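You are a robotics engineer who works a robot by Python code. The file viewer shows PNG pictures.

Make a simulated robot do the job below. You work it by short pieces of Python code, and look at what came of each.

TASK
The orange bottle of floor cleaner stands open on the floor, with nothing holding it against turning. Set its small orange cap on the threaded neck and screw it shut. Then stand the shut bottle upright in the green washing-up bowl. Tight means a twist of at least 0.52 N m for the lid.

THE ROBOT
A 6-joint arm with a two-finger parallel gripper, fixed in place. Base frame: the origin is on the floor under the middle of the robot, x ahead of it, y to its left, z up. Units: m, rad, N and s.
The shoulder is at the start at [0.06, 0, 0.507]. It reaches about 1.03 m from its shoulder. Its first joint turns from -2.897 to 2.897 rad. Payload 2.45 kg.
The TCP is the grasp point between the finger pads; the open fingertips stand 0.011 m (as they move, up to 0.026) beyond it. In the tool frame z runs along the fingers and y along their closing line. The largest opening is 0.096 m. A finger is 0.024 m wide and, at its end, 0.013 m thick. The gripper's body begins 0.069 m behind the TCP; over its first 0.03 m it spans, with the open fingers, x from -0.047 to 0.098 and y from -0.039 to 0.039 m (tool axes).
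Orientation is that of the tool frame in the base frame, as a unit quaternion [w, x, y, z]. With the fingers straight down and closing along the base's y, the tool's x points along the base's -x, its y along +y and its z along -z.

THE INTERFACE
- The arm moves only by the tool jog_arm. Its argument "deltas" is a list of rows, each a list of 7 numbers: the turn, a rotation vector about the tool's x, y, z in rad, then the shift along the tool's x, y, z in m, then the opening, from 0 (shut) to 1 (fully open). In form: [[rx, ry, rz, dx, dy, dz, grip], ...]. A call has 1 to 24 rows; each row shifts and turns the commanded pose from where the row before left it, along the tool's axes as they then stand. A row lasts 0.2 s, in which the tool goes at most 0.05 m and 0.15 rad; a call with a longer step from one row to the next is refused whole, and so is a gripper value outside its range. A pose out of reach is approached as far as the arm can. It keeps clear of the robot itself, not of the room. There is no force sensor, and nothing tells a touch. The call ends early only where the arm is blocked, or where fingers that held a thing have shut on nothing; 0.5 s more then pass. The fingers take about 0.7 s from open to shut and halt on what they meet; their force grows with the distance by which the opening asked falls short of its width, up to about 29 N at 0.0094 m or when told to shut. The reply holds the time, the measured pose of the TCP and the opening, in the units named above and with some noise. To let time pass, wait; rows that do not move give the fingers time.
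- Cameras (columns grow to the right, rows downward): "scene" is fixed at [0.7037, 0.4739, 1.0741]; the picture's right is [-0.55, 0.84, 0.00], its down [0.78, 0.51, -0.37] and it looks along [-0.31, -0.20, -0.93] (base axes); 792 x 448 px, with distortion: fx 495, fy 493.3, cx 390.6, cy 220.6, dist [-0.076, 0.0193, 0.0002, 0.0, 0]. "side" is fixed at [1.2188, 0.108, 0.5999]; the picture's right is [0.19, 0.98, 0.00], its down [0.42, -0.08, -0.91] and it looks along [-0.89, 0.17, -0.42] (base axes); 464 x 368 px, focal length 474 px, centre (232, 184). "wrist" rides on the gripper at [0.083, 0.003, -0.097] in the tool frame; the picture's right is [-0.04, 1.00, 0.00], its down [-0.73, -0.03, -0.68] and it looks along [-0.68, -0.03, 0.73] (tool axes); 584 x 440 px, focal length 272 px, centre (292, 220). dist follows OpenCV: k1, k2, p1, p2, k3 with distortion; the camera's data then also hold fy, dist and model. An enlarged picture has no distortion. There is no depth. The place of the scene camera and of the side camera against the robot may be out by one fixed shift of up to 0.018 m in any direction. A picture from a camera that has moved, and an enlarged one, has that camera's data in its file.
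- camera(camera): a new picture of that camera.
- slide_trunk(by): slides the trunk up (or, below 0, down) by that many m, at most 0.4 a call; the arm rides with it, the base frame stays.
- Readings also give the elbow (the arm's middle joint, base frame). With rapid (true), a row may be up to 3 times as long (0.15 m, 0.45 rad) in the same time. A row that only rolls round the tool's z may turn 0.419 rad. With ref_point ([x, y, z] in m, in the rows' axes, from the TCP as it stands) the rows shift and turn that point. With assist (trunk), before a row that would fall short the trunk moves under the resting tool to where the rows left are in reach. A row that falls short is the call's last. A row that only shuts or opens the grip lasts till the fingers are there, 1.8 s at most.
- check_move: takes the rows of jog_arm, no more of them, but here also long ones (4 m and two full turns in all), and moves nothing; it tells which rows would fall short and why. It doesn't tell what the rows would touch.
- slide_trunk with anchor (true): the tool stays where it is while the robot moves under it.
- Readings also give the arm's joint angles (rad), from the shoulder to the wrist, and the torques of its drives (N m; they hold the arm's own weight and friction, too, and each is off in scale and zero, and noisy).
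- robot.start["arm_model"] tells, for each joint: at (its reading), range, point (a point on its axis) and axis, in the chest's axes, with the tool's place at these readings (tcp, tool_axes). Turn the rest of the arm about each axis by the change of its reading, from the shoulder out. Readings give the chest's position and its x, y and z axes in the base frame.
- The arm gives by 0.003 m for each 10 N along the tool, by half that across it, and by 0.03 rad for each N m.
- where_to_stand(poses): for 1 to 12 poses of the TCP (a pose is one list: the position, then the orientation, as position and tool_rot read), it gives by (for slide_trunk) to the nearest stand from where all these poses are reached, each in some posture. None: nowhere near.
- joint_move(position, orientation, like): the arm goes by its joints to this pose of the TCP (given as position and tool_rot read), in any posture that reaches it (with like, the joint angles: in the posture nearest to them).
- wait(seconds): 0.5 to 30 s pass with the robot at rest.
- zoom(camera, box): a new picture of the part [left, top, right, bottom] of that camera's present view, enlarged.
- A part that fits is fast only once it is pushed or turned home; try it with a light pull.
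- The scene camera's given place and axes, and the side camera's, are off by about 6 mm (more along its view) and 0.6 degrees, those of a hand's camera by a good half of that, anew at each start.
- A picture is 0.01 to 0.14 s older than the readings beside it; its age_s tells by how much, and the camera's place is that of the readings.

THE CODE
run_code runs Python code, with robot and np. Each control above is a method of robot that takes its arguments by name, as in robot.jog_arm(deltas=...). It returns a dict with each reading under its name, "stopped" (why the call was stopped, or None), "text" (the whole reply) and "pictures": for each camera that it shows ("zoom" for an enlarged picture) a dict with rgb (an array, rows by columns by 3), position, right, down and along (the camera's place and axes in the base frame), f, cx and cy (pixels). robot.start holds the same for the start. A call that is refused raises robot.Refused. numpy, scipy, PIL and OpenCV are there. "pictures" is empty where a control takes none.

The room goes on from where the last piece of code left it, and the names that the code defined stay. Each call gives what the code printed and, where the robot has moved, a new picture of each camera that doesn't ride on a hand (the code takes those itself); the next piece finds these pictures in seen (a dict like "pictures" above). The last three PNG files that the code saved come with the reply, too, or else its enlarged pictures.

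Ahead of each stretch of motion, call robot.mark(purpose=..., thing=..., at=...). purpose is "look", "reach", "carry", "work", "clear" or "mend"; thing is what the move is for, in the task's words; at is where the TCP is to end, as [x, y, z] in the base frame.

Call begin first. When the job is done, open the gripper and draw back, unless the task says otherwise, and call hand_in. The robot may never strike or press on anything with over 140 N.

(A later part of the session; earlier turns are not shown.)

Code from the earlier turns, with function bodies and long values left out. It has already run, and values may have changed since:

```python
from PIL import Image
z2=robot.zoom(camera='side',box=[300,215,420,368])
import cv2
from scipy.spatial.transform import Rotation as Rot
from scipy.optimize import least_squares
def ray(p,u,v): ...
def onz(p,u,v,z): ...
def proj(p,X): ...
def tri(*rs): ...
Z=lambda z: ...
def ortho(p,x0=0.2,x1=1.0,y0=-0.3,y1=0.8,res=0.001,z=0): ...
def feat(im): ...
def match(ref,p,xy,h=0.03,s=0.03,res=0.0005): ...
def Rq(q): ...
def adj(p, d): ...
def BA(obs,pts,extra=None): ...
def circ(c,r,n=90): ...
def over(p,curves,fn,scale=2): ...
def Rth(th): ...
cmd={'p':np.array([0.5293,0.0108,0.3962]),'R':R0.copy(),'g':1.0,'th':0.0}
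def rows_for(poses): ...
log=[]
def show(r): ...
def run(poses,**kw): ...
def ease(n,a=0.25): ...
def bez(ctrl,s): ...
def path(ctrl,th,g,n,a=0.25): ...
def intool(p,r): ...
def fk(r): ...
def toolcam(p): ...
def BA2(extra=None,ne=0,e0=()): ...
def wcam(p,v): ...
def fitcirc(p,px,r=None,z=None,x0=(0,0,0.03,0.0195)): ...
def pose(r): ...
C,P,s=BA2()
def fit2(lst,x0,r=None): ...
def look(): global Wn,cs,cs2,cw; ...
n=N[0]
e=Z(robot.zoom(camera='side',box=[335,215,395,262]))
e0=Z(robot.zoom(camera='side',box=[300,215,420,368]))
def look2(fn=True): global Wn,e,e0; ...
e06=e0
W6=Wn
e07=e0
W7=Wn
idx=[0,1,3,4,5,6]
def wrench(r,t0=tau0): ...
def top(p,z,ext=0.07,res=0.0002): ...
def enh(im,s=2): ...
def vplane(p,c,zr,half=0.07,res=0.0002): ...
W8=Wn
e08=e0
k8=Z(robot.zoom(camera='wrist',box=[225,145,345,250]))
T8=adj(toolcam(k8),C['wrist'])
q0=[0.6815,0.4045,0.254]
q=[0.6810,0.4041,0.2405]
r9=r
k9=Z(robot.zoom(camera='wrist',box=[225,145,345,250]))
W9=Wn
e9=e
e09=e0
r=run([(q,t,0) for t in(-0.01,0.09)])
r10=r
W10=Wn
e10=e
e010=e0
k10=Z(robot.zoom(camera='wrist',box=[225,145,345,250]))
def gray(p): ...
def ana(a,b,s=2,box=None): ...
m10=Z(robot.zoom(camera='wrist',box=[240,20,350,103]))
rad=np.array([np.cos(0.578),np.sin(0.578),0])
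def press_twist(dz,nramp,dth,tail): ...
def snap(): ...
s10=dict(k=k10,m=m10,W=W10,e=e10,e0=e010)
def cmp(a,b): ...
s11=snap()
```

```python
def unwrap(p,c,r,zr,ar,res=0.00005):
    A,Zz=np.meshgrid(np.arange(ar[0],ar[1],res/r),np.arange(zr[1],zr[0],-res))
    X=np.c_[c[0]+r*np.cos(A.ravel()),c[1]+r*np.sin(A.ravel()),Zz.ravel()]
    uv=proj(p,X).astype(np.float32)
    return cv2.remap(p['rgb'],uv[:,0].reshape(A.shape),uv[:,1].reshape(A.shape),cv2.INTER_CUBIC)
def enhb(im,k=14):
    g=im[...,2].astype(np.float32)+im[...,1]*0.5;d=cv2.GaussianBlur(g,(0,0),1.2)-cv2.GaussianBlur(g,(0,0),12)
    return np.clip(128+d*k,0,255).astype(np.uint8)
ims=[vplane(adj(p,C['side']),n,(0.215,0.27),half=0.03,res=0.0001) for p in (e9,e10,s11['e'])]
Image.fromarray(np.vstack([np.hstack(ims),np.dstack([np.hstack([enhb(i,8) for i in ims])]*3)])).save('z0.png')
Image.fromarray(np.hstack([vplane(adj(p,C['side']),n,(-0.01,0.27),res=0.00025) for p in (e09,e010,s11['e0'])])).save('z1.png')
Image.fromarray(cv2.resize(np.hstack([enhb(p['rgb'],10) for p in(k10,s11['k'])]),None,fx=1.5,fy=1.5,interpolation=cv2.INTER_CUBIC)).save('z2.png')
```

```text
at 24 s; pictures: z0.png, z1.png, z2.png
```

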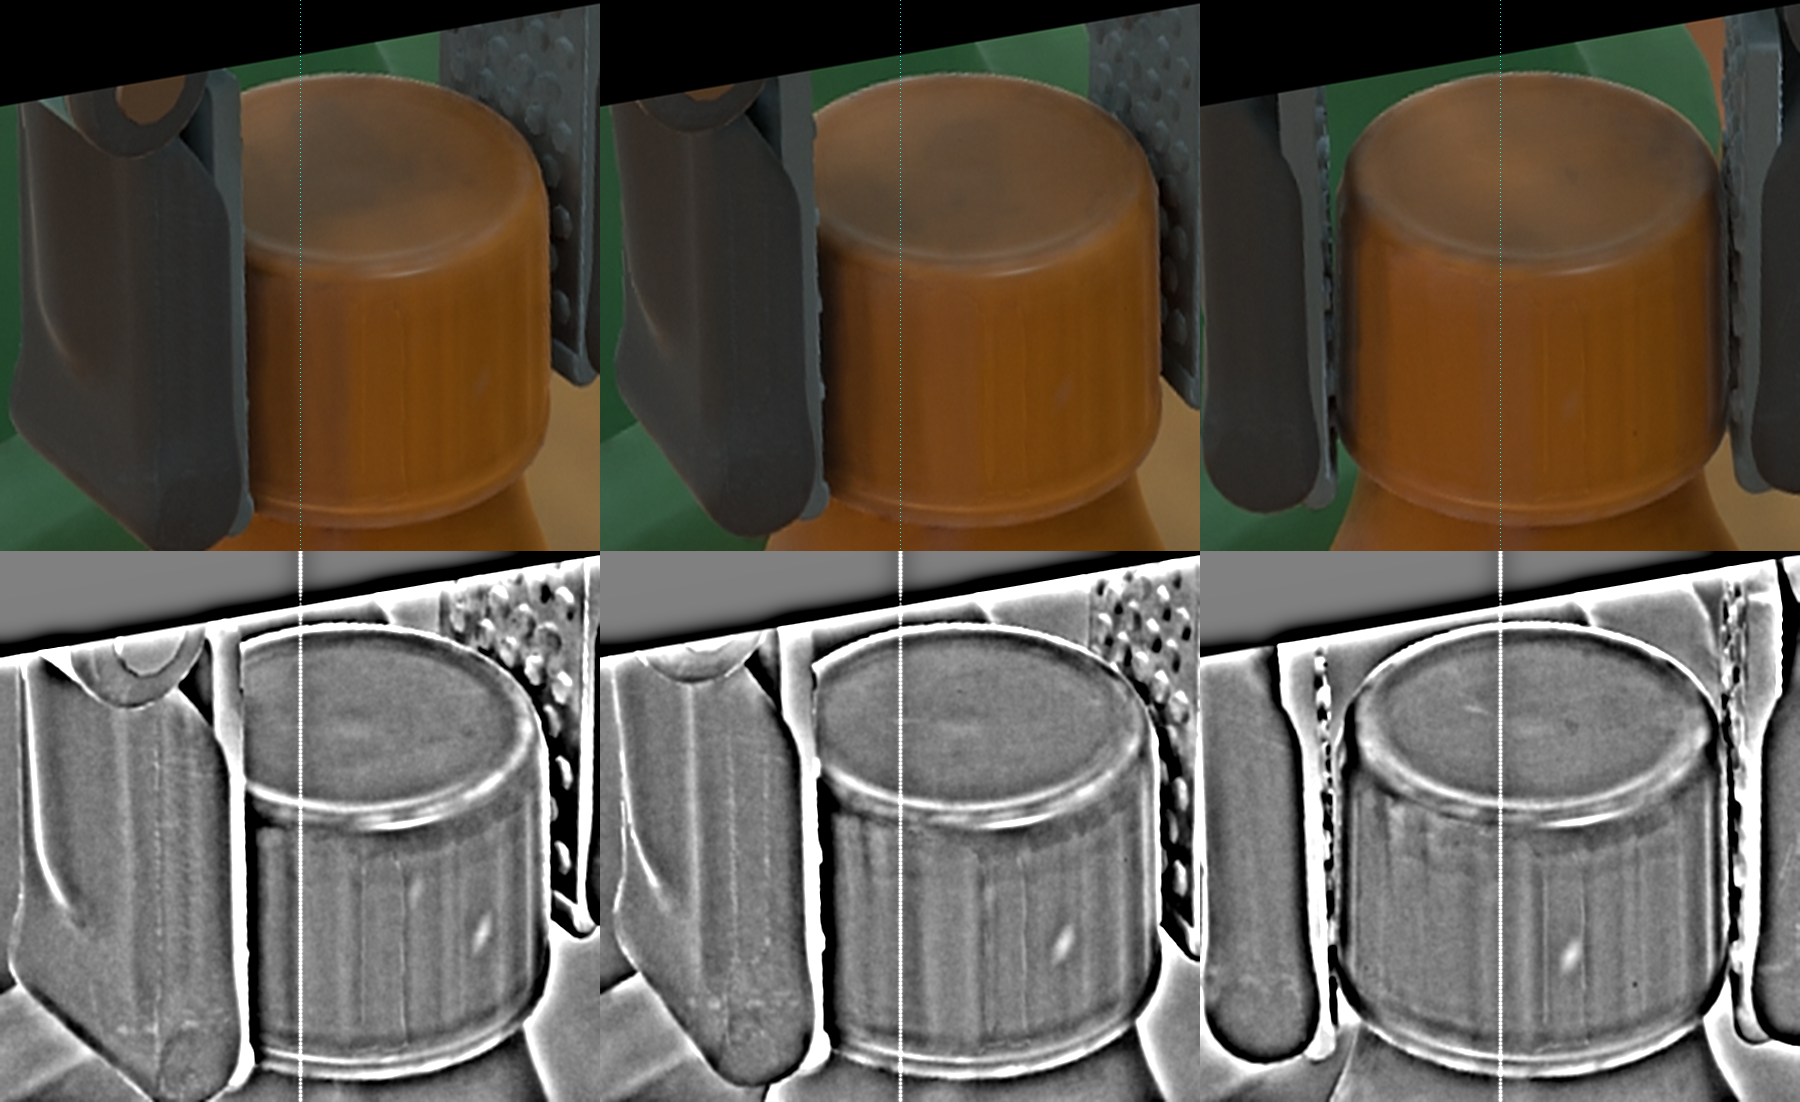

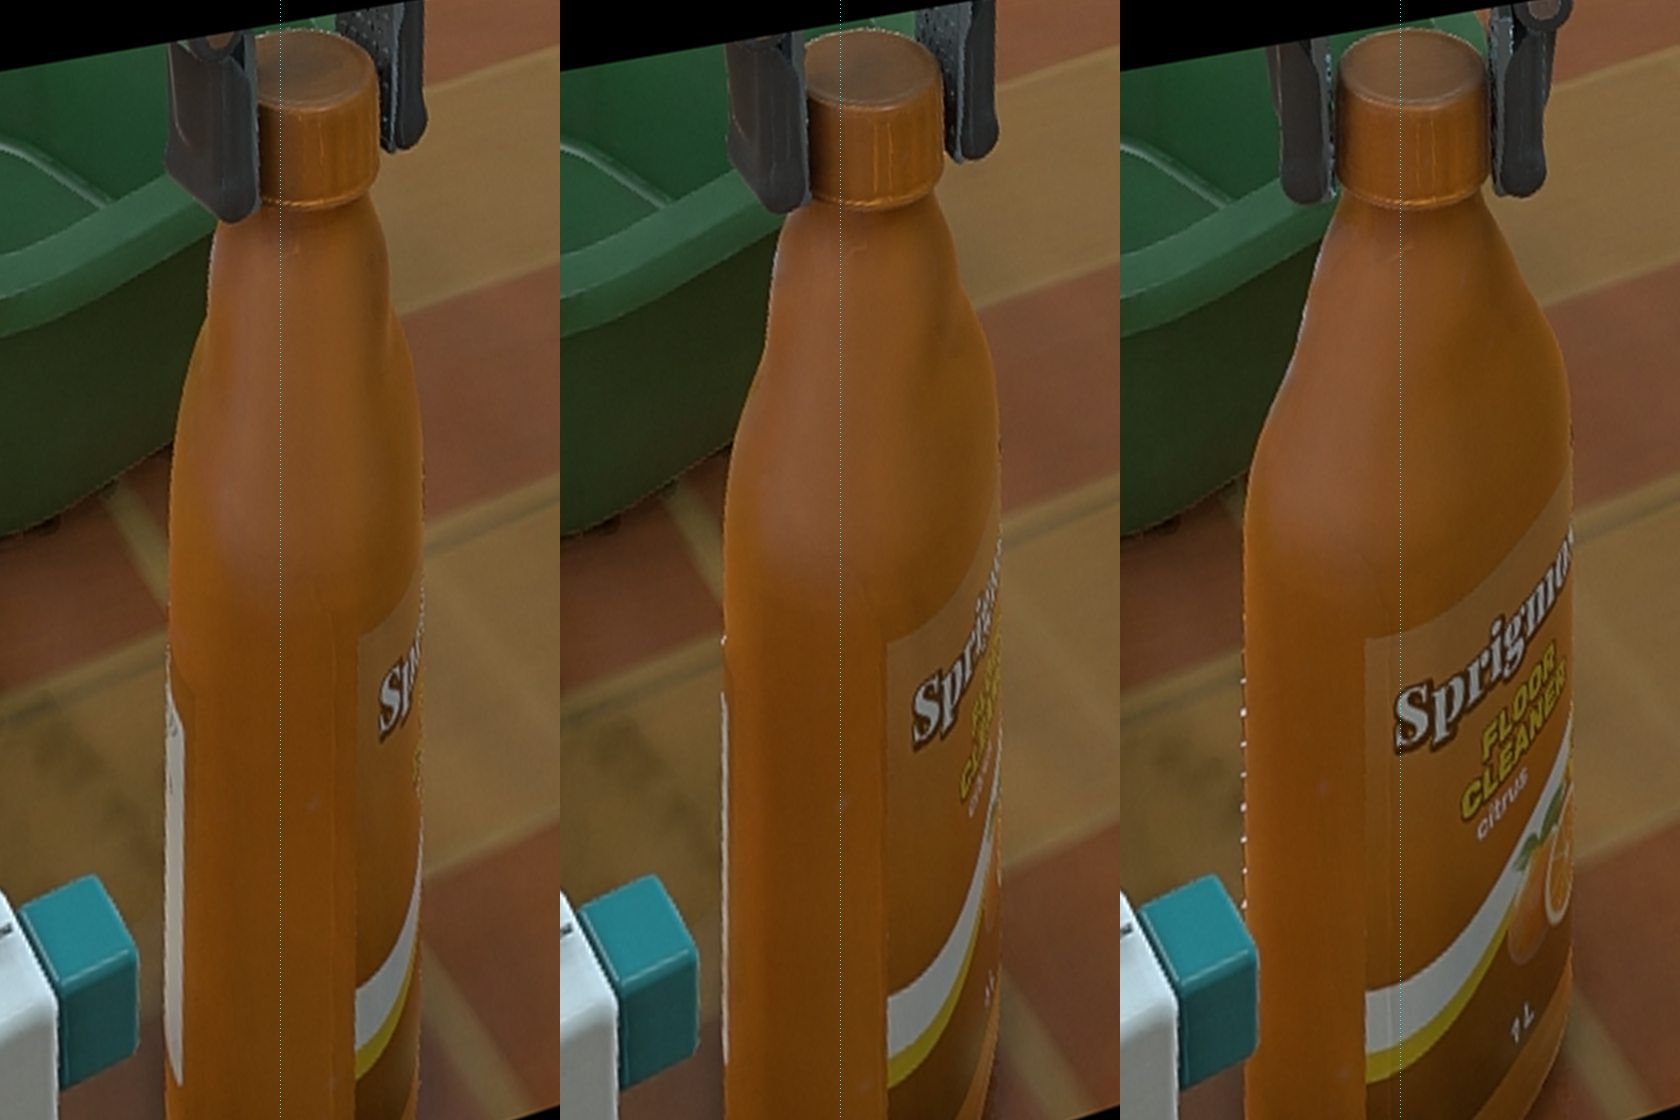

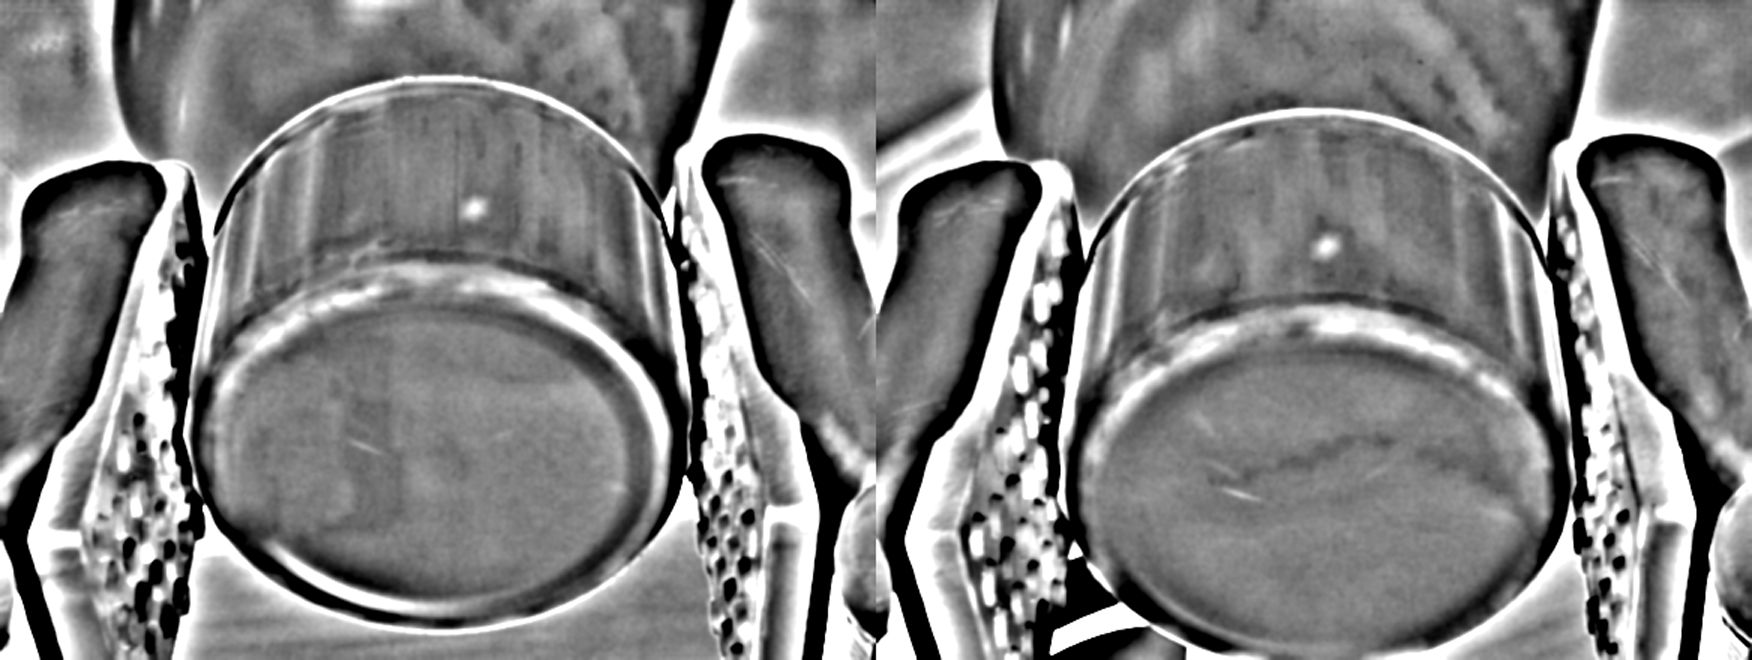

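```python
print(fitcirc(T8,np.array([(595,146),(450,174),(740,175),(350,243),(840,252),(288,330),(890,330)])/2,r=0.0195))
s11['big']=Z(robot.zoom(camera='wrist',box=[180,15,410,188]))
r12=press_twist(-0.005,1,0.12,[0.38,0.41,0.41,0.40]);s12=snap();cmp(s11,s12)
```

```text
(array([-0.001 ,  0.0002,  0.0205,  0.0195]), np.float64(0.0002421816063496833))
t 25.7 stop None pos [0.6831, 0.4062, 0.249] err mm [ 2.9  2.6 10.7] rot err [-0.0081  0.0071 -0.0064] w 0.0393 
  q [-0.578, 1.141, 0.0, 0.998, -0.005, 0.993, 2.784] tau [-1.35, -24.1, 1.61, -2.45, -0.01, 0.57, 0.33]
[  1.3615   2.3618 -21.5247  -0.4123   0.7725  -0.168 ] [0.6823 0.4038 0.2504] q7 lag 0.0040000000000000036
at 26 s; pictures: scene, side, z0.png, z1.png, z2.png
```

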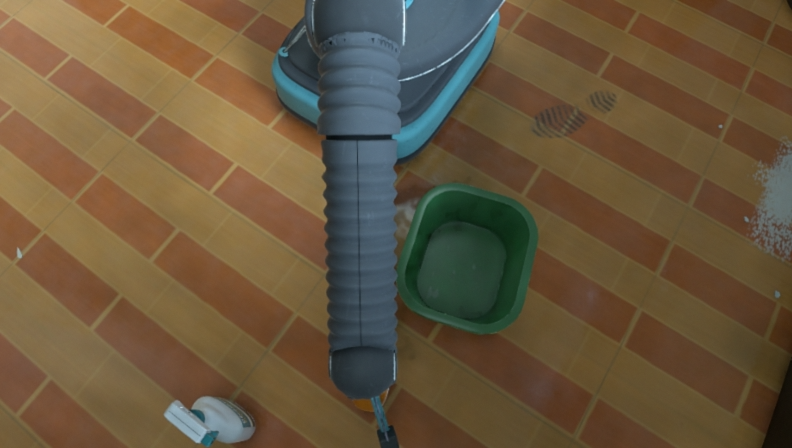

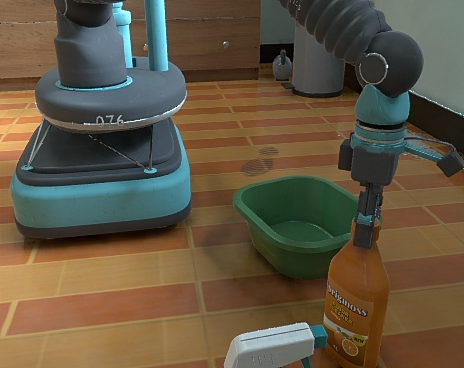

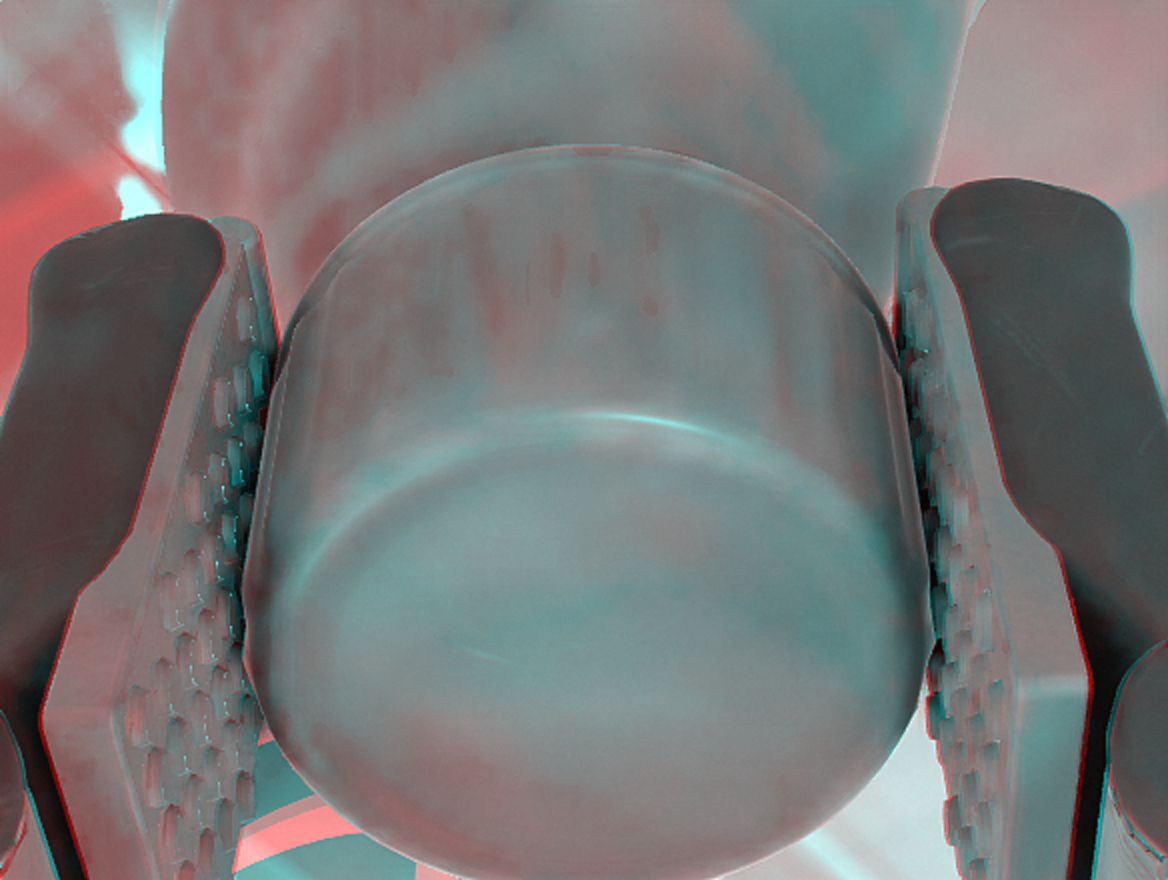

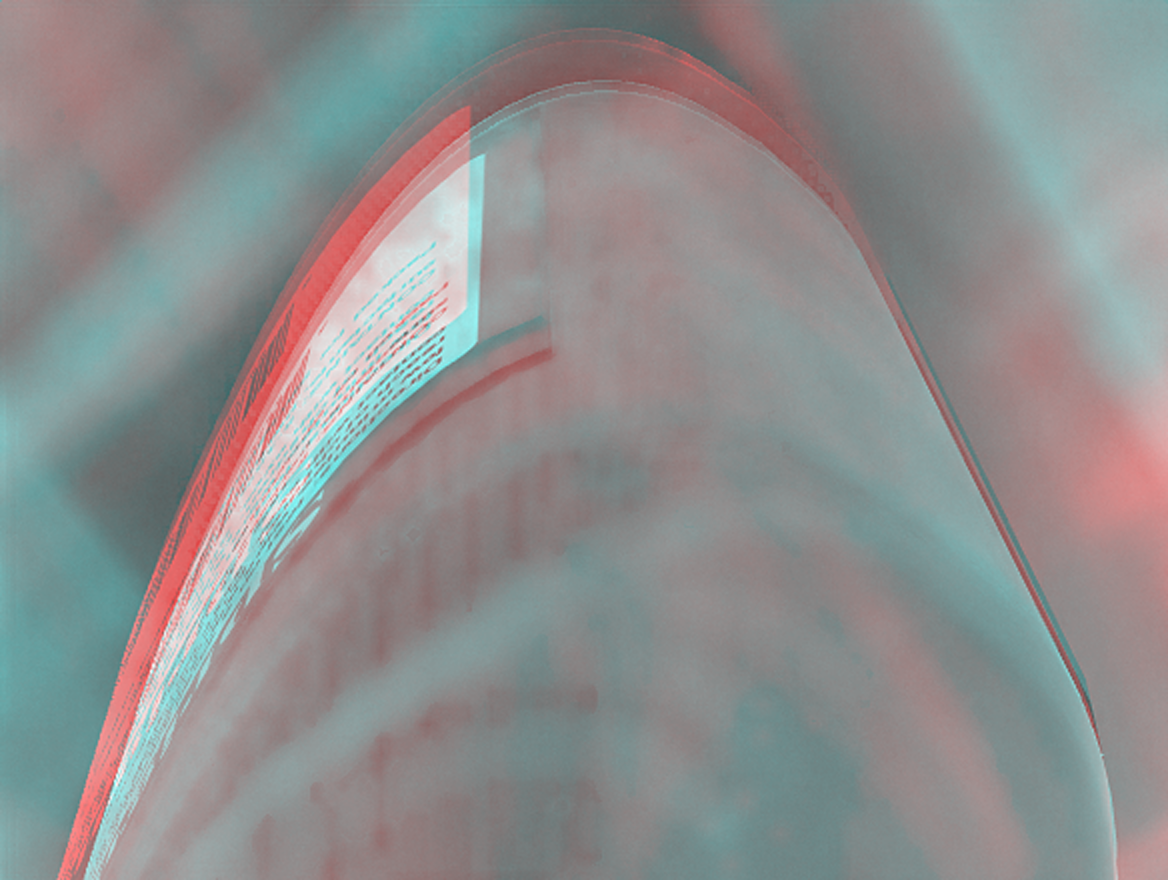

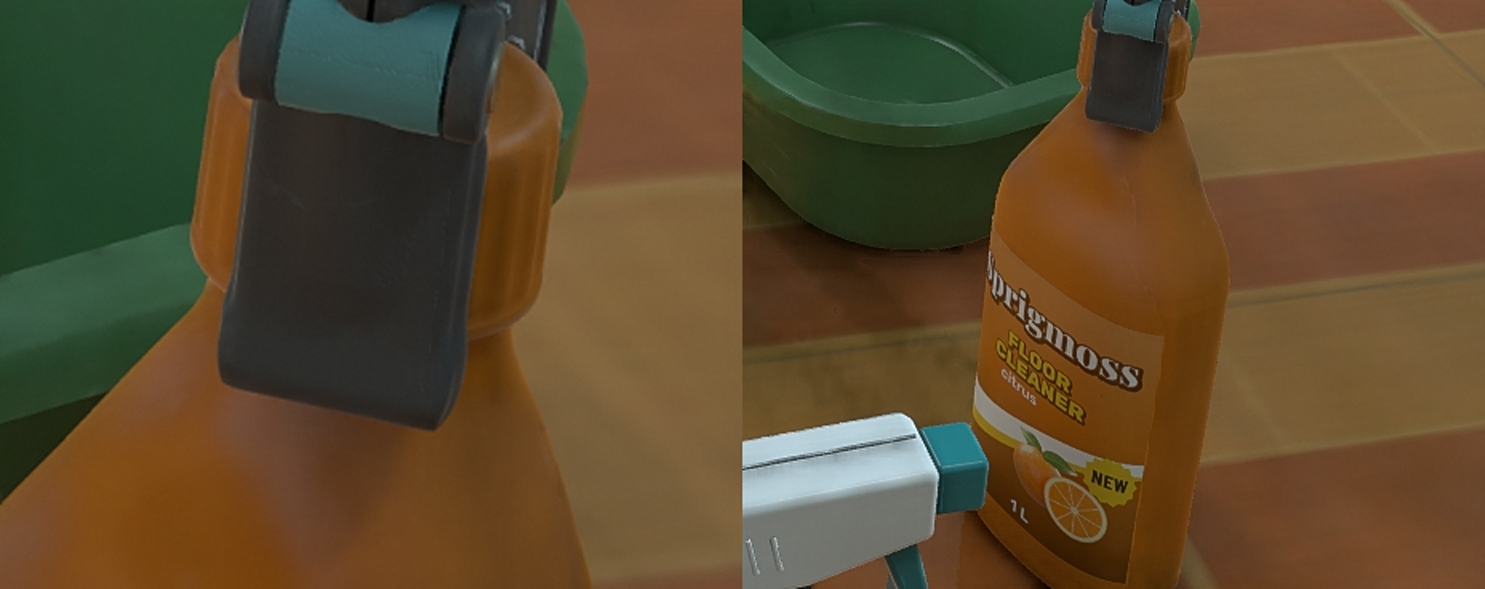

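```python
def reg(a,b,box):
    A=gray(a);B=gray(b);x0,y0,x1,y1=box
    f=lambda g:cv2.GaussianBlur(g,(0,0),1.2)-cv2.GaussianBlur(g,(0,0),8)
    A=f(A);B=f(B);rr=cv2.matchTemplate(B,A[y0:y1,x0:x1],cv2.TM_CCOEFF_NORMED);i,j=np.unravel_index(rr.argmax(),rr.shape)
    M=np.array([[1,0,j],[0,1,i]],np.float32)
    cc,M=cv2.findTransformECC(A[y0:y1,x0:x1],B,M,cv2.MOTION_TRANSLATION,(3,100,1e-6),None,1)
    return np.round([M[0,2]-x0,M[1,2]-y0,cc],2)
def like(p,ref):
    s=ref['f']/p['f'];M=np.array([[s,0,ref['cx']-0.5-s*(p['cx']-0.5)],[0,s,ref['cy']-0.5-s*(p['cy']-0.5)]])
    q=dict(ref);q['rgb']=cv2.warpAffine(p['rgb'],M,ref['rgb'].shape[1::-1],flags=cv2.INTER_CUBIC,borderMode=cv2.BORDER_REPLICATE);return q
print('press only: cap, label top, label bottom',reg(e08,e09,(235,10,275,70)),reg(e08,e09,(245,215,270,255)),reg(e08,e09,(225,300,255,345)))
def st(): return dict(a=Z(robot.zoom(camera='side',box=[400,125,464,180])),b=Z(robot.zoom(camera='side',box=[320,305,385,360])),c=Z(robot.zoom(camera='wrist',box=[470,30,584,150])))
u=[st()]
for i in range(2):
    x=robot.wait(seconds=0.5);show(x);u.append(st())
    print(reg(u[0]['a'],u[-1]['a'],(250,150,440,330)),reg(u[0]['b'],u[-1]['b'],(150,150,330,320)),reg(u[0]['c'],u[-1]['c'],(250,100,520,380)))
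print([u[0][k]['f'] for k in 'abc'])
for i,k in enumerate('abc'): over(u[0][k],[],f'z{i}.png',1)
```

```text
press only: cap, label top, label bottom [4.28 1.16 0.86] [1.63 0.86 0.99] [0.58 0.65 1.  ]
t 26.2 stop None pos [0.6831, 0.4062, 0.249] err mm [ 2.9  2.6 10.7] rot err [-0.0081  0.0071 -0.0064] w 0.0393 
  q [-0.578, 1.141, 0.0, 1.0, -0.005, 0.991, 2.786] tau [-1.28, -23.17, 1.48, -2.53, -0.1, 0.42, 0.32]
[-0.96 -0.19  0.99] [-0.71  0.06  1.  ] [ 0.42 -0.75  1.  ]
t 26.7 stop None pos [0.683, 0.4062, 0.249] err mm [ 2.8  2.6 10.7] rot err [-0.0099  0.0062 -0.0064] w 0.0393 
  q [-0.578, 1.141, 0.0, 1.0, -0.005, 0.991, 2.786] tau [-0.99, -23.2, 1.51, -2.37, -0.03, 0.41, 0.2]
[-1.11 -0.35  0.99] [-1.    0.02  1.  ] [ 0.14 -1.15  1.  ]
[3169.8, 3169.8, 997.6]
at 27 s; pictures: scene, side, z0.png, z1.png, z2.png
```

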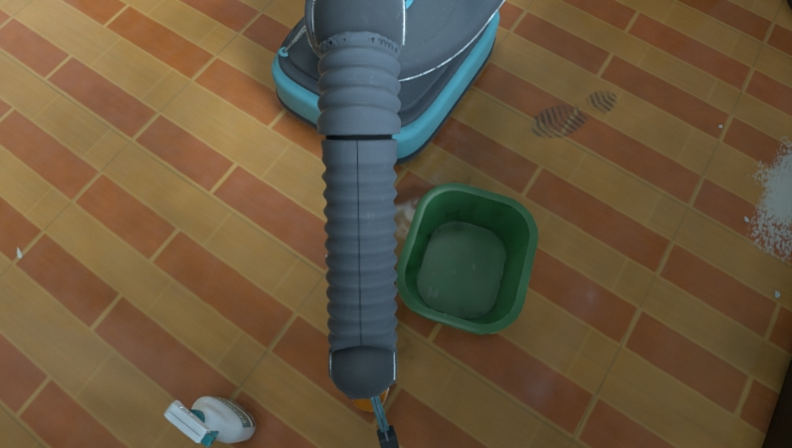

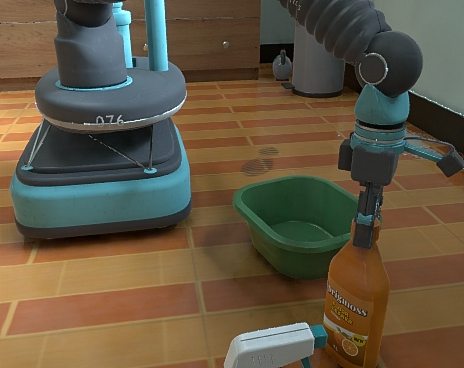

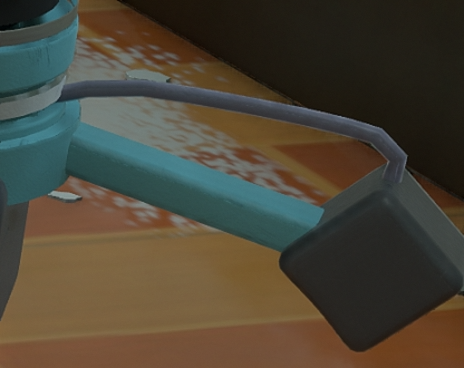

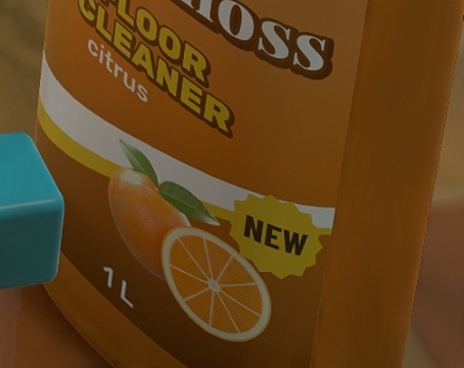

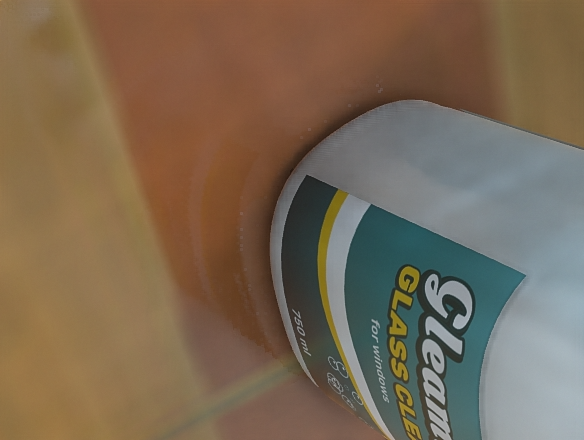

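```python
def ik(p,R,q0):
    q=np.array(q0,float)
    for i in range(20):
        t,Rr,Jm=fk({'joint angles':q,'chest position':[0.0002,0,0.5074]})
        e=np.r_[p-t,Rot.from_matrix(R@Rr.T).as_rotvec()];q[idx]+=np.linalg.solve(Jm[:,idx],e)
    return q
tfree=np.array([-0.55,-40.1,1.5,-9.7,-0.39,0.17,0.17])
for c_,r_ in log[2:]:
    qc=ik(c_['p'],c_['R'],r_['joint angles'])
    print(r_['clock'],np.round((r_['joint angles']-qc)[idx]*1000,1),np.round((r_['joint torques']-tfree)[idx],2))
print('release r7->r8',reg(e07,e08,(205,80,285,130)),reg(e07,e08,(245,215,270,255)),reg(e07,e08,(225,300,255,345)))
s12b=snap()
Image.fromarray(np.hstack([vplane(adj(p,C['side']),n,(-0.01,0.27),res=0.00025) for p in (Z(z2),e06,s12b['e0'])])).save('z0.png')
over(s12b['W'],[],'z1.png')
```

```text
9.3 [ 2.5 -0.1 -2.5 -2.1  1.8 -1.5] [-0.09 -0.22 -0.14 -0.07  0.11 -0.03]
10.8 [ 0.8 -7.7  7.7 -3.1 -4.8  2.3] [-0.46  5.99  1.89  0.16 -0.19  0.02]
13.3 [ 0.5 -2.6 -4.4 -0.1  4.3 -1.5] [-0.12  7.25  3.5   0.1   0.31  0.06]
15.0 [ 0.5 -6.8 -4.8 -2.1  9.9 -5.5] [-0.38 12.45  4.57  0.19 -0.82  0.11]
16.8 [ 0.5 -9.3 -4.8 -2.1  7.4 -8.5] [ 1.07 13.94  5.85  0.02 -0.08  0.02]
21.0 [-0.8  0.5  0.1 -3.1 -1.4 -3.2] [ 0.19  0.34 -0.03  0.06 -0.09  0.03]
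22.3 [ -1.8  -7.9 -15.4  -7.1  23.6   1.9] [-0.34 19.13  6.74  0.05 -1.19  0.01]
23.1 [ -1.8 -10.9 -10.4  -5.1  12.6  -7.1] [ 0.24 19.28  7.64  0.14  0.04  0.15]
24.2 [ -1.9 -22.1   3.2  -5.1   1.1  -1.1] [-0.07 26.65 11.31  0.12  0.69  0.13]
25.7 [ -0.8 -17.4   3.3  -5.1   4.4  -3.1] [-0.8  16.    7.25  0.38  0.4   0.16]
release r7->r8 [ 0.47 -0.46  0.95] [-0.28  0.25  1.  ] [-0.31  0.15  1.  ]
at 27 s; pictures: z0.png, z1.png
```

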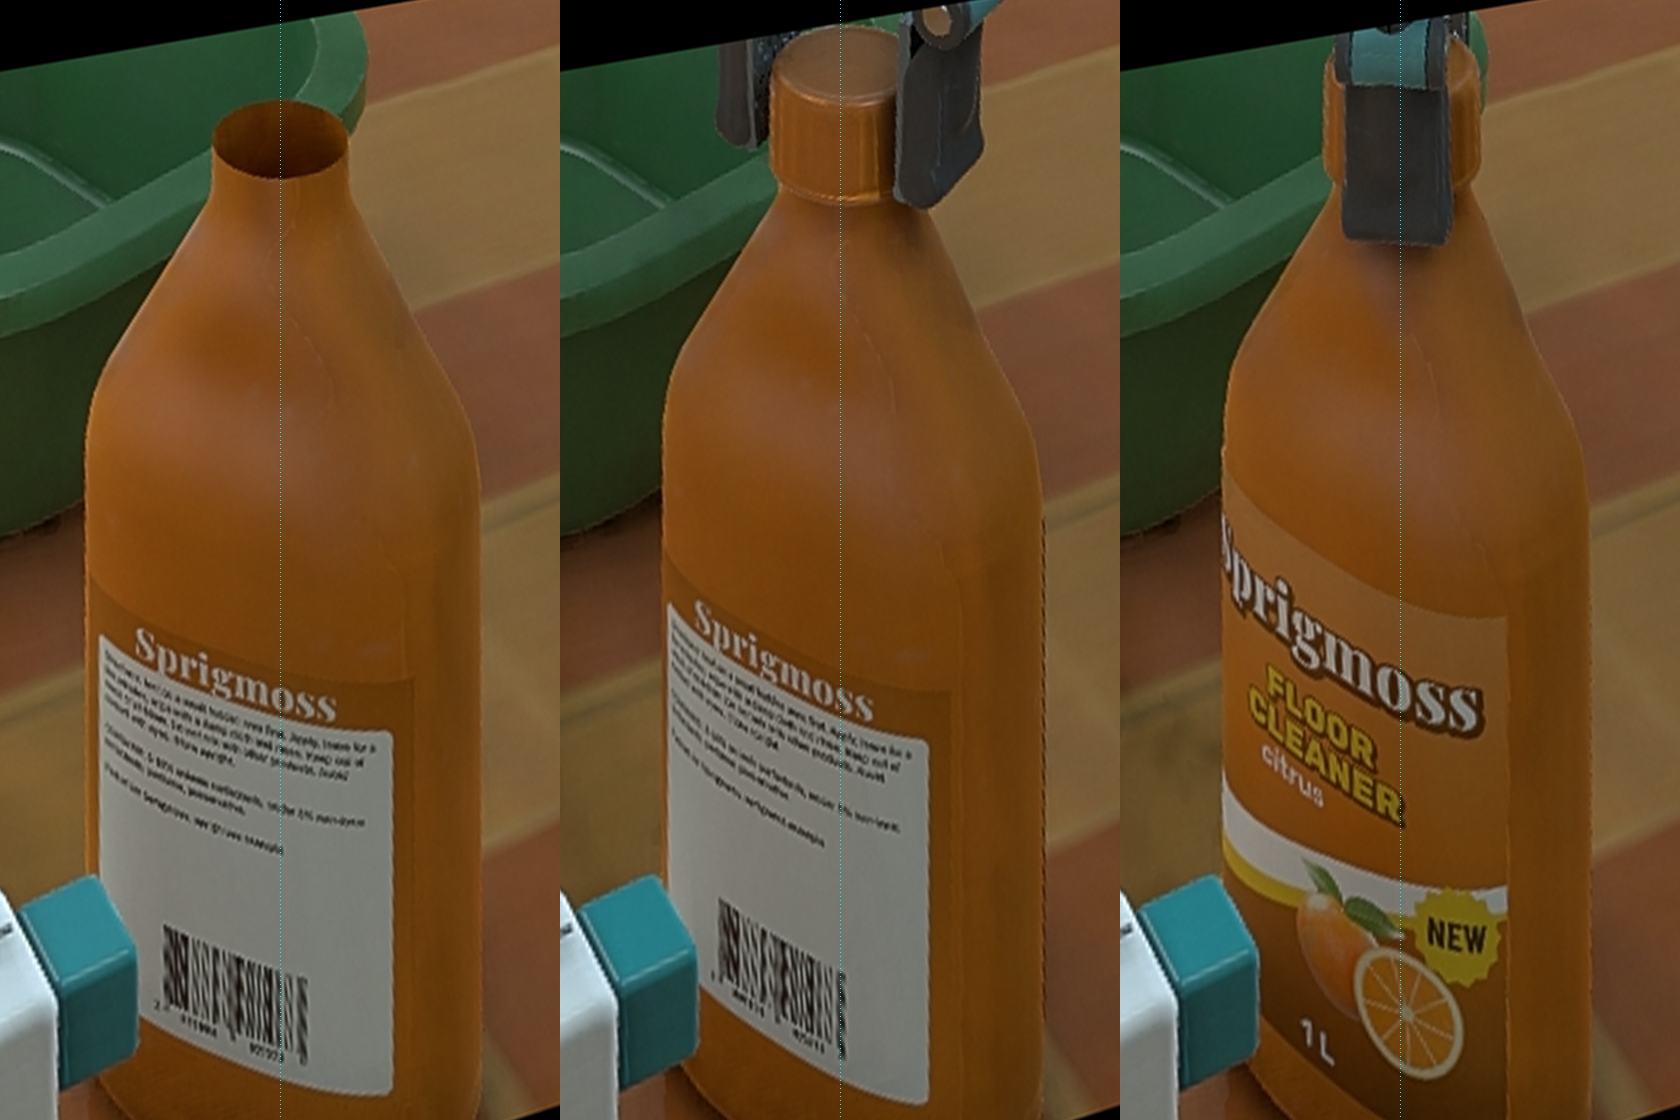

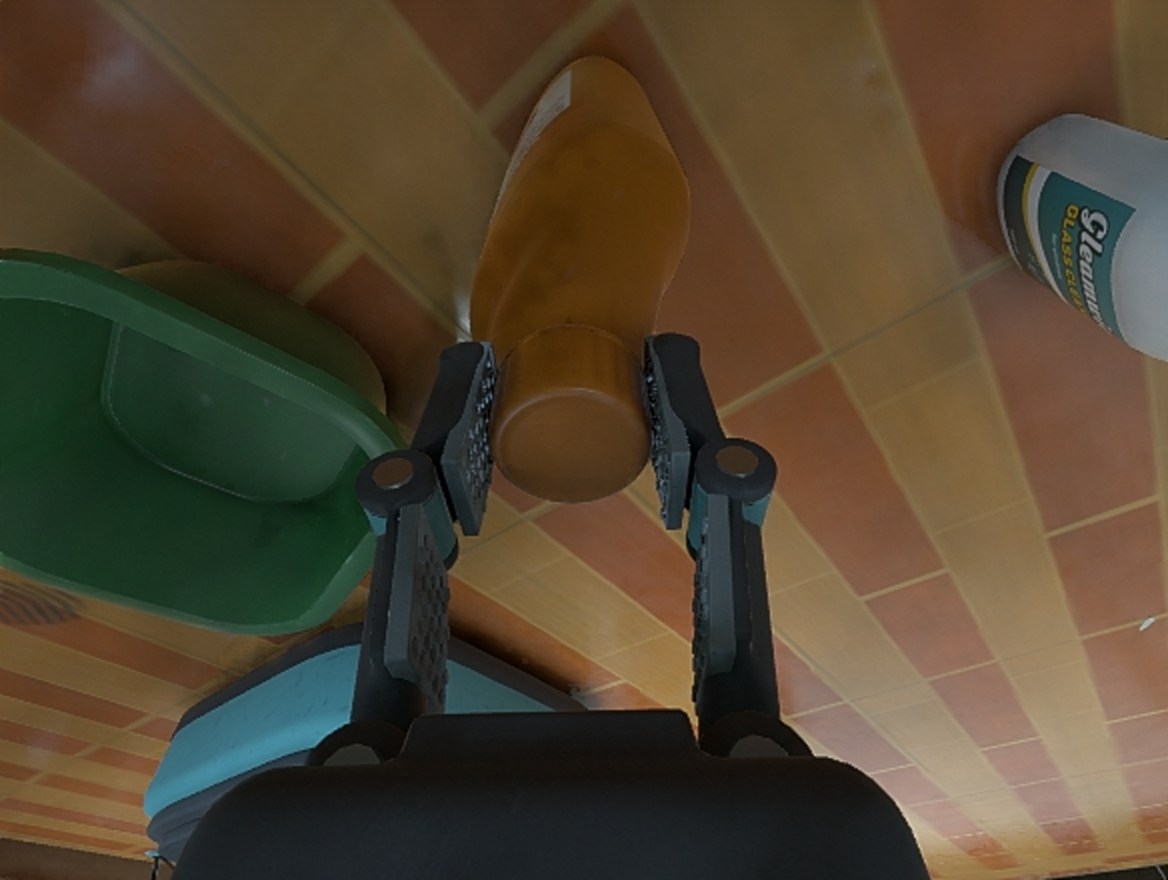

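```python
print('bottle in hand during wait',reg(s12['m'],s12b['m'],(150,70,260,220)))
def floor_mask(p):
    m=np.zeros((440,584),np.uint8);m[5:330,5:579]=1
    cv2.fillPoly(m,[np.array([(205,10),(375,10),(375,160),(420,230),(400,360),(150,360),(145,240),(205,160)])],0)
    hsv=cv2.cvtColor(cv2.GaussianBlur(p['rgb'],(0,0),1),cv2.COLOR_RGB2HSV)
    ok=((hsv[...,0]>3)&(hsv[...,0]<28)&(hsv[...,1]>80)&(hsv[...,2]>45)).astype(np.uint8)
    return cv2.erode(m&ok,np.ones((15,15),np.uint8))>0
def chroma(im,s):
    a=cv2.GaussianBlur(im.astype(np.float32),(0,0),s)+2;return np.log(a[...,1]/a[...,0])
from scipy.ndimage import map_coordinates
def rays(p,uv):
    return ((uv[:,:1]-p['cx'])/p['f'])*p['right']+((uv[:,1:]-p['cy'])/p['f'])*p['down']+p['along']
def relpose(A,pa,B,pb):
    ma=floor_mask(A);mb=floor_mask(B);v,u=np.nonzero(ma);v=v[::3];u=u[::3]
    ca=wcam(A,pa);d=rays(ca,np.c_[u+0.5,v+0.5]);X=ca['position']+d*(-ca['position'][2]/d[:,2:])
    uv=proj(wcam(B,pb),X);ok=(uv[:,0]>3)&(uv[:,0]<580)&(uv[:,1]>3)&(uv[:,1]<436)
    ok[ok]&=mb[uv[ok,1].astype(int),uv[ok,0].astype(int)];X=X[ok];x=np.r_[np.zeros(6),1,0]
    for s in(3,1.2):
        ga=chroma(A['rgb'],s)[v[ok],u[ok]];gb=chroma(B['rgb'],s)
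        def f(x):
            uv=proj(wcam(B,(pb[0]+x[:3],Rot.from_rotvec(x[3:6]).as_matrix()@pb[1])),X)-0.5
            return map_coordinates(gb.astype(float),[uv[:,1],uv[:,0]],order=1,mode='nearest')-(x[6]*ga+x[7])
        so=least_squares(f,x,loss='cauchy',f_scale=0.02,x_scale=[.001]*6+[.1,.1]);x=so.x
    return x,ok.sum(),np.std(so.fun)
p8=(np.array([0.682,0.4046,0.2536]),Rth(-0.11))
poses={'8':(W8,p8)}
for nm,Wx,th,ref in(('9',W9,-0.11,'8'),('5',None,0,0),('10',W10,0.09,'8'),('11',s11['W'],0.49,'8'),('11b',s11['W'],0.49,'10'),('6',W6,1.05,'11'),('12',s12['W'],2.21,'6'),('7',W7,2.28,'12'),('12b',s12b['W'],2.21,'12')):
    if Wx is None: continue
    pb=(p8[0],Rth(th));x,k,sd=relpose(*poses[ref],Wx,pb)
    poses[nm]=(Wx,(pb[0]+x[:3],Rot.from_rotvec(x[3:6]).as_matrix()@pb[1]))
    print(nm,'dpos mm',np.round(x[:3]*1000,1),'rot mrad (z>0 = lag)',np.round(x[3:6]*1000,1),k,round(sd,3))
```

```text
bottle in hand during wait [0.17 0.66 0.98]
9 dpos mm [ 1.3  1.2 -0.2] rot mrad (z>0 = lag) [-3.  -2.4 -0. ] 29442 0.006
10 dpos mm [ 1.6  1.9 -0.6] rot mrad (z>0 = lag) [ 4.  -8.3  8.9] 22165 0.008
11 dpos mm [-3.6 -3.3 -9.3] rot mrad (z>0 = lag) [  8.2 -31.6  -0.4] 7148 0.017
11b dpos mm [-1.5 -0.9 -6.8] rot mrad (z>0 = lag) [  7.  -21.6  -0.3] 12802 0.011
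6 dpos mm [-3.2 -5.5 -2.8] rot mrad (z>0 = lag) [  5.7 -15.3  -2. ] 7565 0.011
12 dpos mm [ 510.2 1608.3 -325. ] rot mrad (z>0 = lag) [-387.7  259.   -53.3] 57 0.0
7 dpos mm [-18.9  11.7   7.8] rot mrad (z>0 = lag) [-36.  -34.5  36.3] 17 0.07
12b dpos mm [-73.6  -6.5  57.9] rot mrad (z>0 = lag) [  94.1 -135.6    0.8] 15 0.035
at 27 s; pictures: none, as the robot has not moved
```

```python
qa=[0.6825,0.405,0.2495];qb=[0.6822,0.4046,0.2545]
robot.mark(purpose='reach',thing='small orange cap',at=qb)
th0=cmd['th'];ths=th0-np.cumsum([0.14,0.35,0.41,0.36,0.2])
r13=run([(qa,th0,0),(qa,th0,0.56)]+[(qb,t,0.56) for t in ths]);print(fk(r13)[0],cmd['th'])
s13=snap()
print('release',reg(s12b['e0'],s13['e0'],(165,75,305,140)),reg(s12b['e0'],s13['e0'],(165,185,250,245)),reg(s12b['e0'],s13['e0'],(180,280,250,345)))
over(s13['k'],[],'z0.png');over(s13['e'],[],'z1.png');Image.fromarray(ana(s12b['e0'],s13['e0'])).save('z2.png')
```

```text
t 29.0 stop None pos [0.682, 0.406, 0.2528] err mm [-0.2  1.4 -1.7] rot err [ 0.0019 -0.0007 -0.0027] w 0.0539 
  q [-0.578, 1.141, 0.0, 0.986, 0.0, 1.016, 1.325] tau [-0.39, -40.19, 1.28, -10.72, -0.38, 0.26, 0.16]
[0.6818 0.4052 0.2548] 0.7500000000000002
release [ 0.39 -0.09  0.86] [-0.19 -0.45  0.99] [-0.35 -0.39  1.  ]
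at 29 s; pictures: scene, side, z0.png, z1.png, z2.png
```

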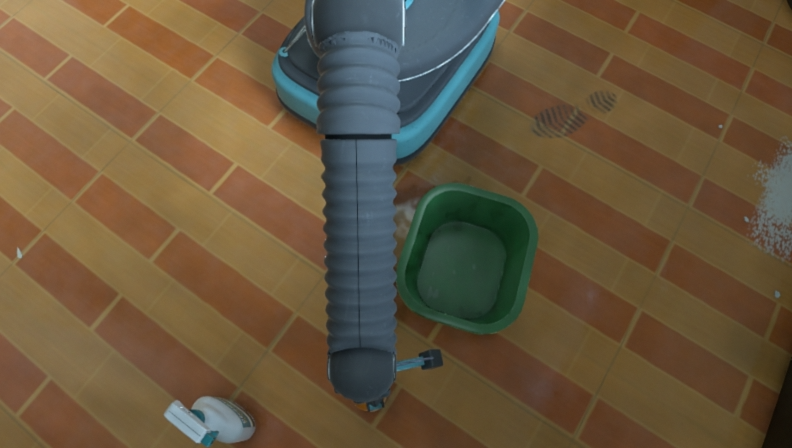

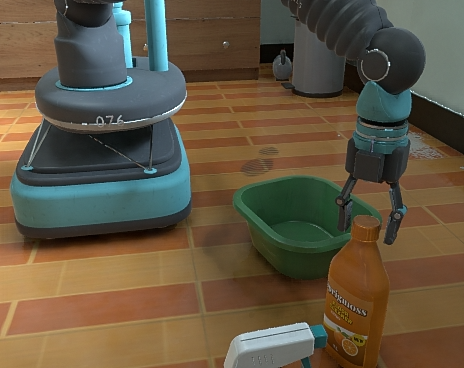

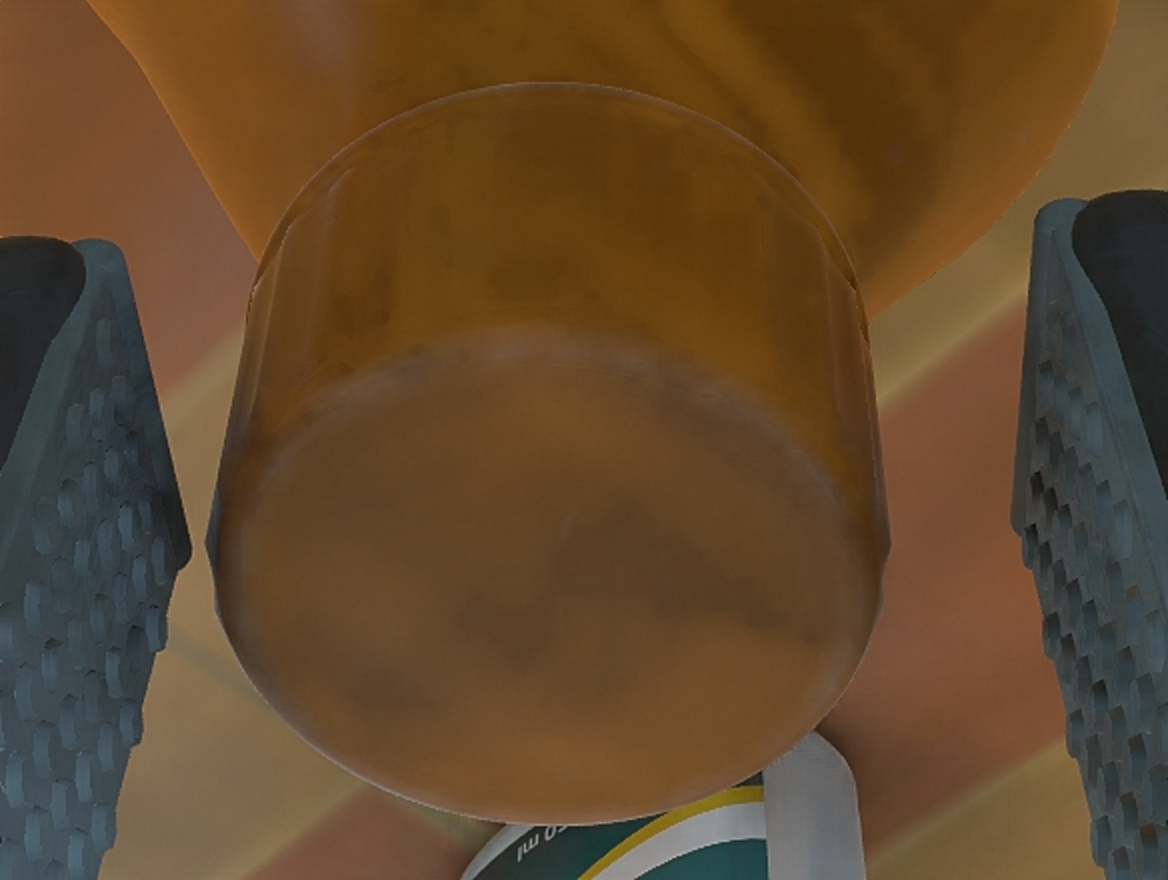

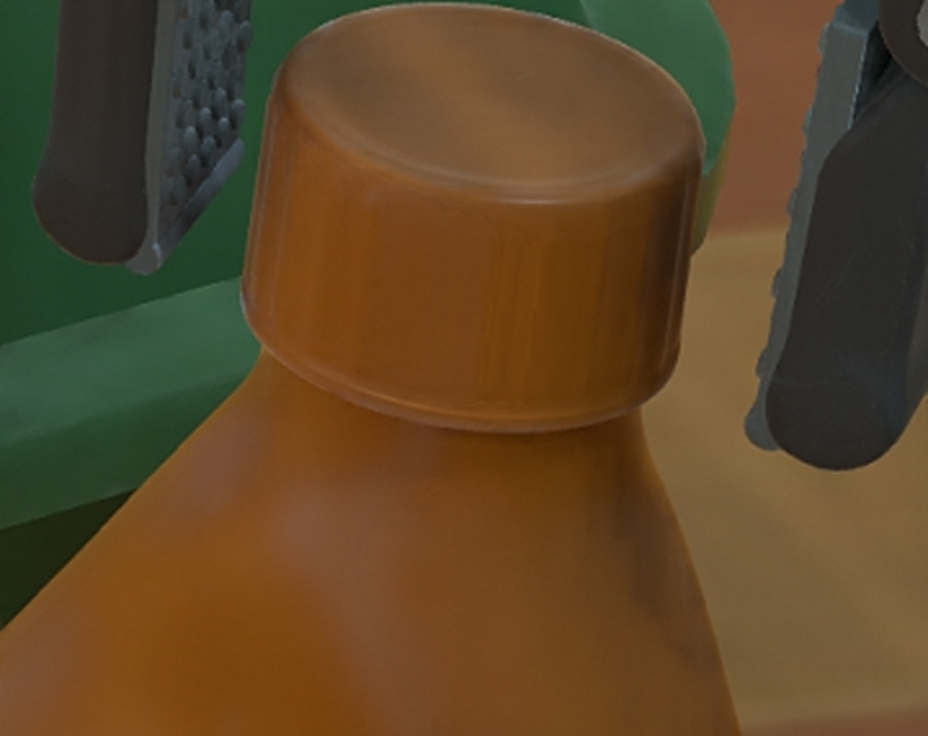

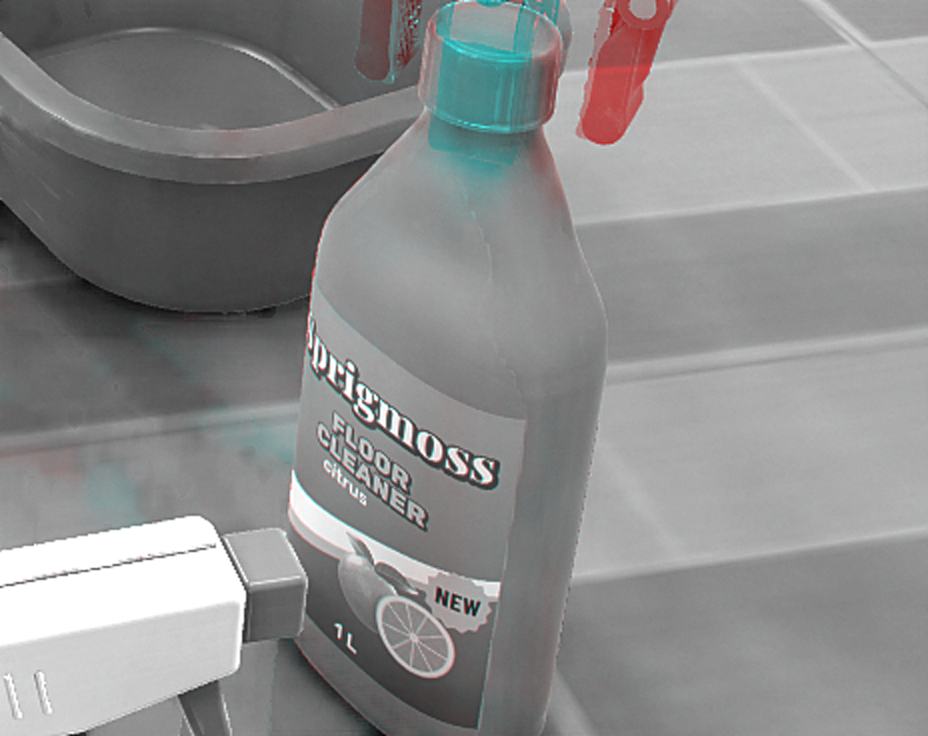

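```python
tang=np.array([-rad[1],rad[0],0]);cmd['tilt']=0.0
def RT(th,tilt): return Rot.from_rotvec(tang*tilt).as_matrix()@Rth(th)
def rows4(poses):
    p,R=cmd['p'].copy(),cmd['R'].copy();rows=[]
    for q,th,g,tl in poses:
        Q=RT(th,tl);rows.append([float(round(v,7)) for v in [*Rot.from_matrix(R.T@Q).as_rotvec(),*(R.T@(np.array(q)-p)),g]]);p,R=np.array(q),Q
    return rows
def run4(poses,**kw):
    r=robot.jog_arm(deltas=rows4(poses),**kw);q,th,g,tl=poses[-1]
    cmd.update(p=np.array(q,float),R=RT(th,tl),g=g,th=th,tilt=tl);log.append((dict(cmd),{k:v for k,v in r.items() if k!='pictures'}));show(r)
    print('  dtau',np.round((r['joint torques']-tfree)[idx],2));return r
qc=cmd['p']+cmd['R']@np.array([0.0002,-0.0022,0.0005]);th=cmd['th']
def pr(dz): return qc-np.array([0,0,dz])-rad*0.33*dz
robot.mark(purpose='work',thing='small orange cap',at=[float(v) for v in qc])
r14=run4([(qc,th,0.5,0),(qc,th,0,0)]+[(pr(d),th,0,1.0*d) for d in(0.004,0.008,0.0115)]);s14=snap()
print('shift',reg(s13['e'],s14['e'],(150,5,310,230)),reg(s13['e0'],s14['e0'],(165,185,250,245)),reg(s13['e0'],s14['e0'],(180,280,250,345)))
over(s14['W'],[],'z0.png');Image.fromarray(ana(s13['e'],s14['e'])).save('z1.png');Image.fromarray(cv2.resize(enhb(s14['k']['rgb'],10),None,fx=2,fy=2)).save('z2.png')
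```

```text
t 30.9 stop None pos [0.6789, 0.4019, 0.2543] err mm [ 1.5  0.8 11.8] rot err [-0.0189 -0.0062 -0.0027] w 0.0394 
  q [-0.576, 1.127, 0.0, 1.018, -0.002, 0.991, 1.325] tau [-0.61, -20.03, 1.49, -1.2, -0.4, 1.23, 0.19]
  dtau [-0.06 20.07  8.5  -0.01  1.06  0.02]
shift [-8.21 -4.65  0.83] [-1.18 -1.23  0.99] [-0.5  -0.99  0.99]
at 31 s; pictures: scene, side, z0.png, z1.png, z2.png
```

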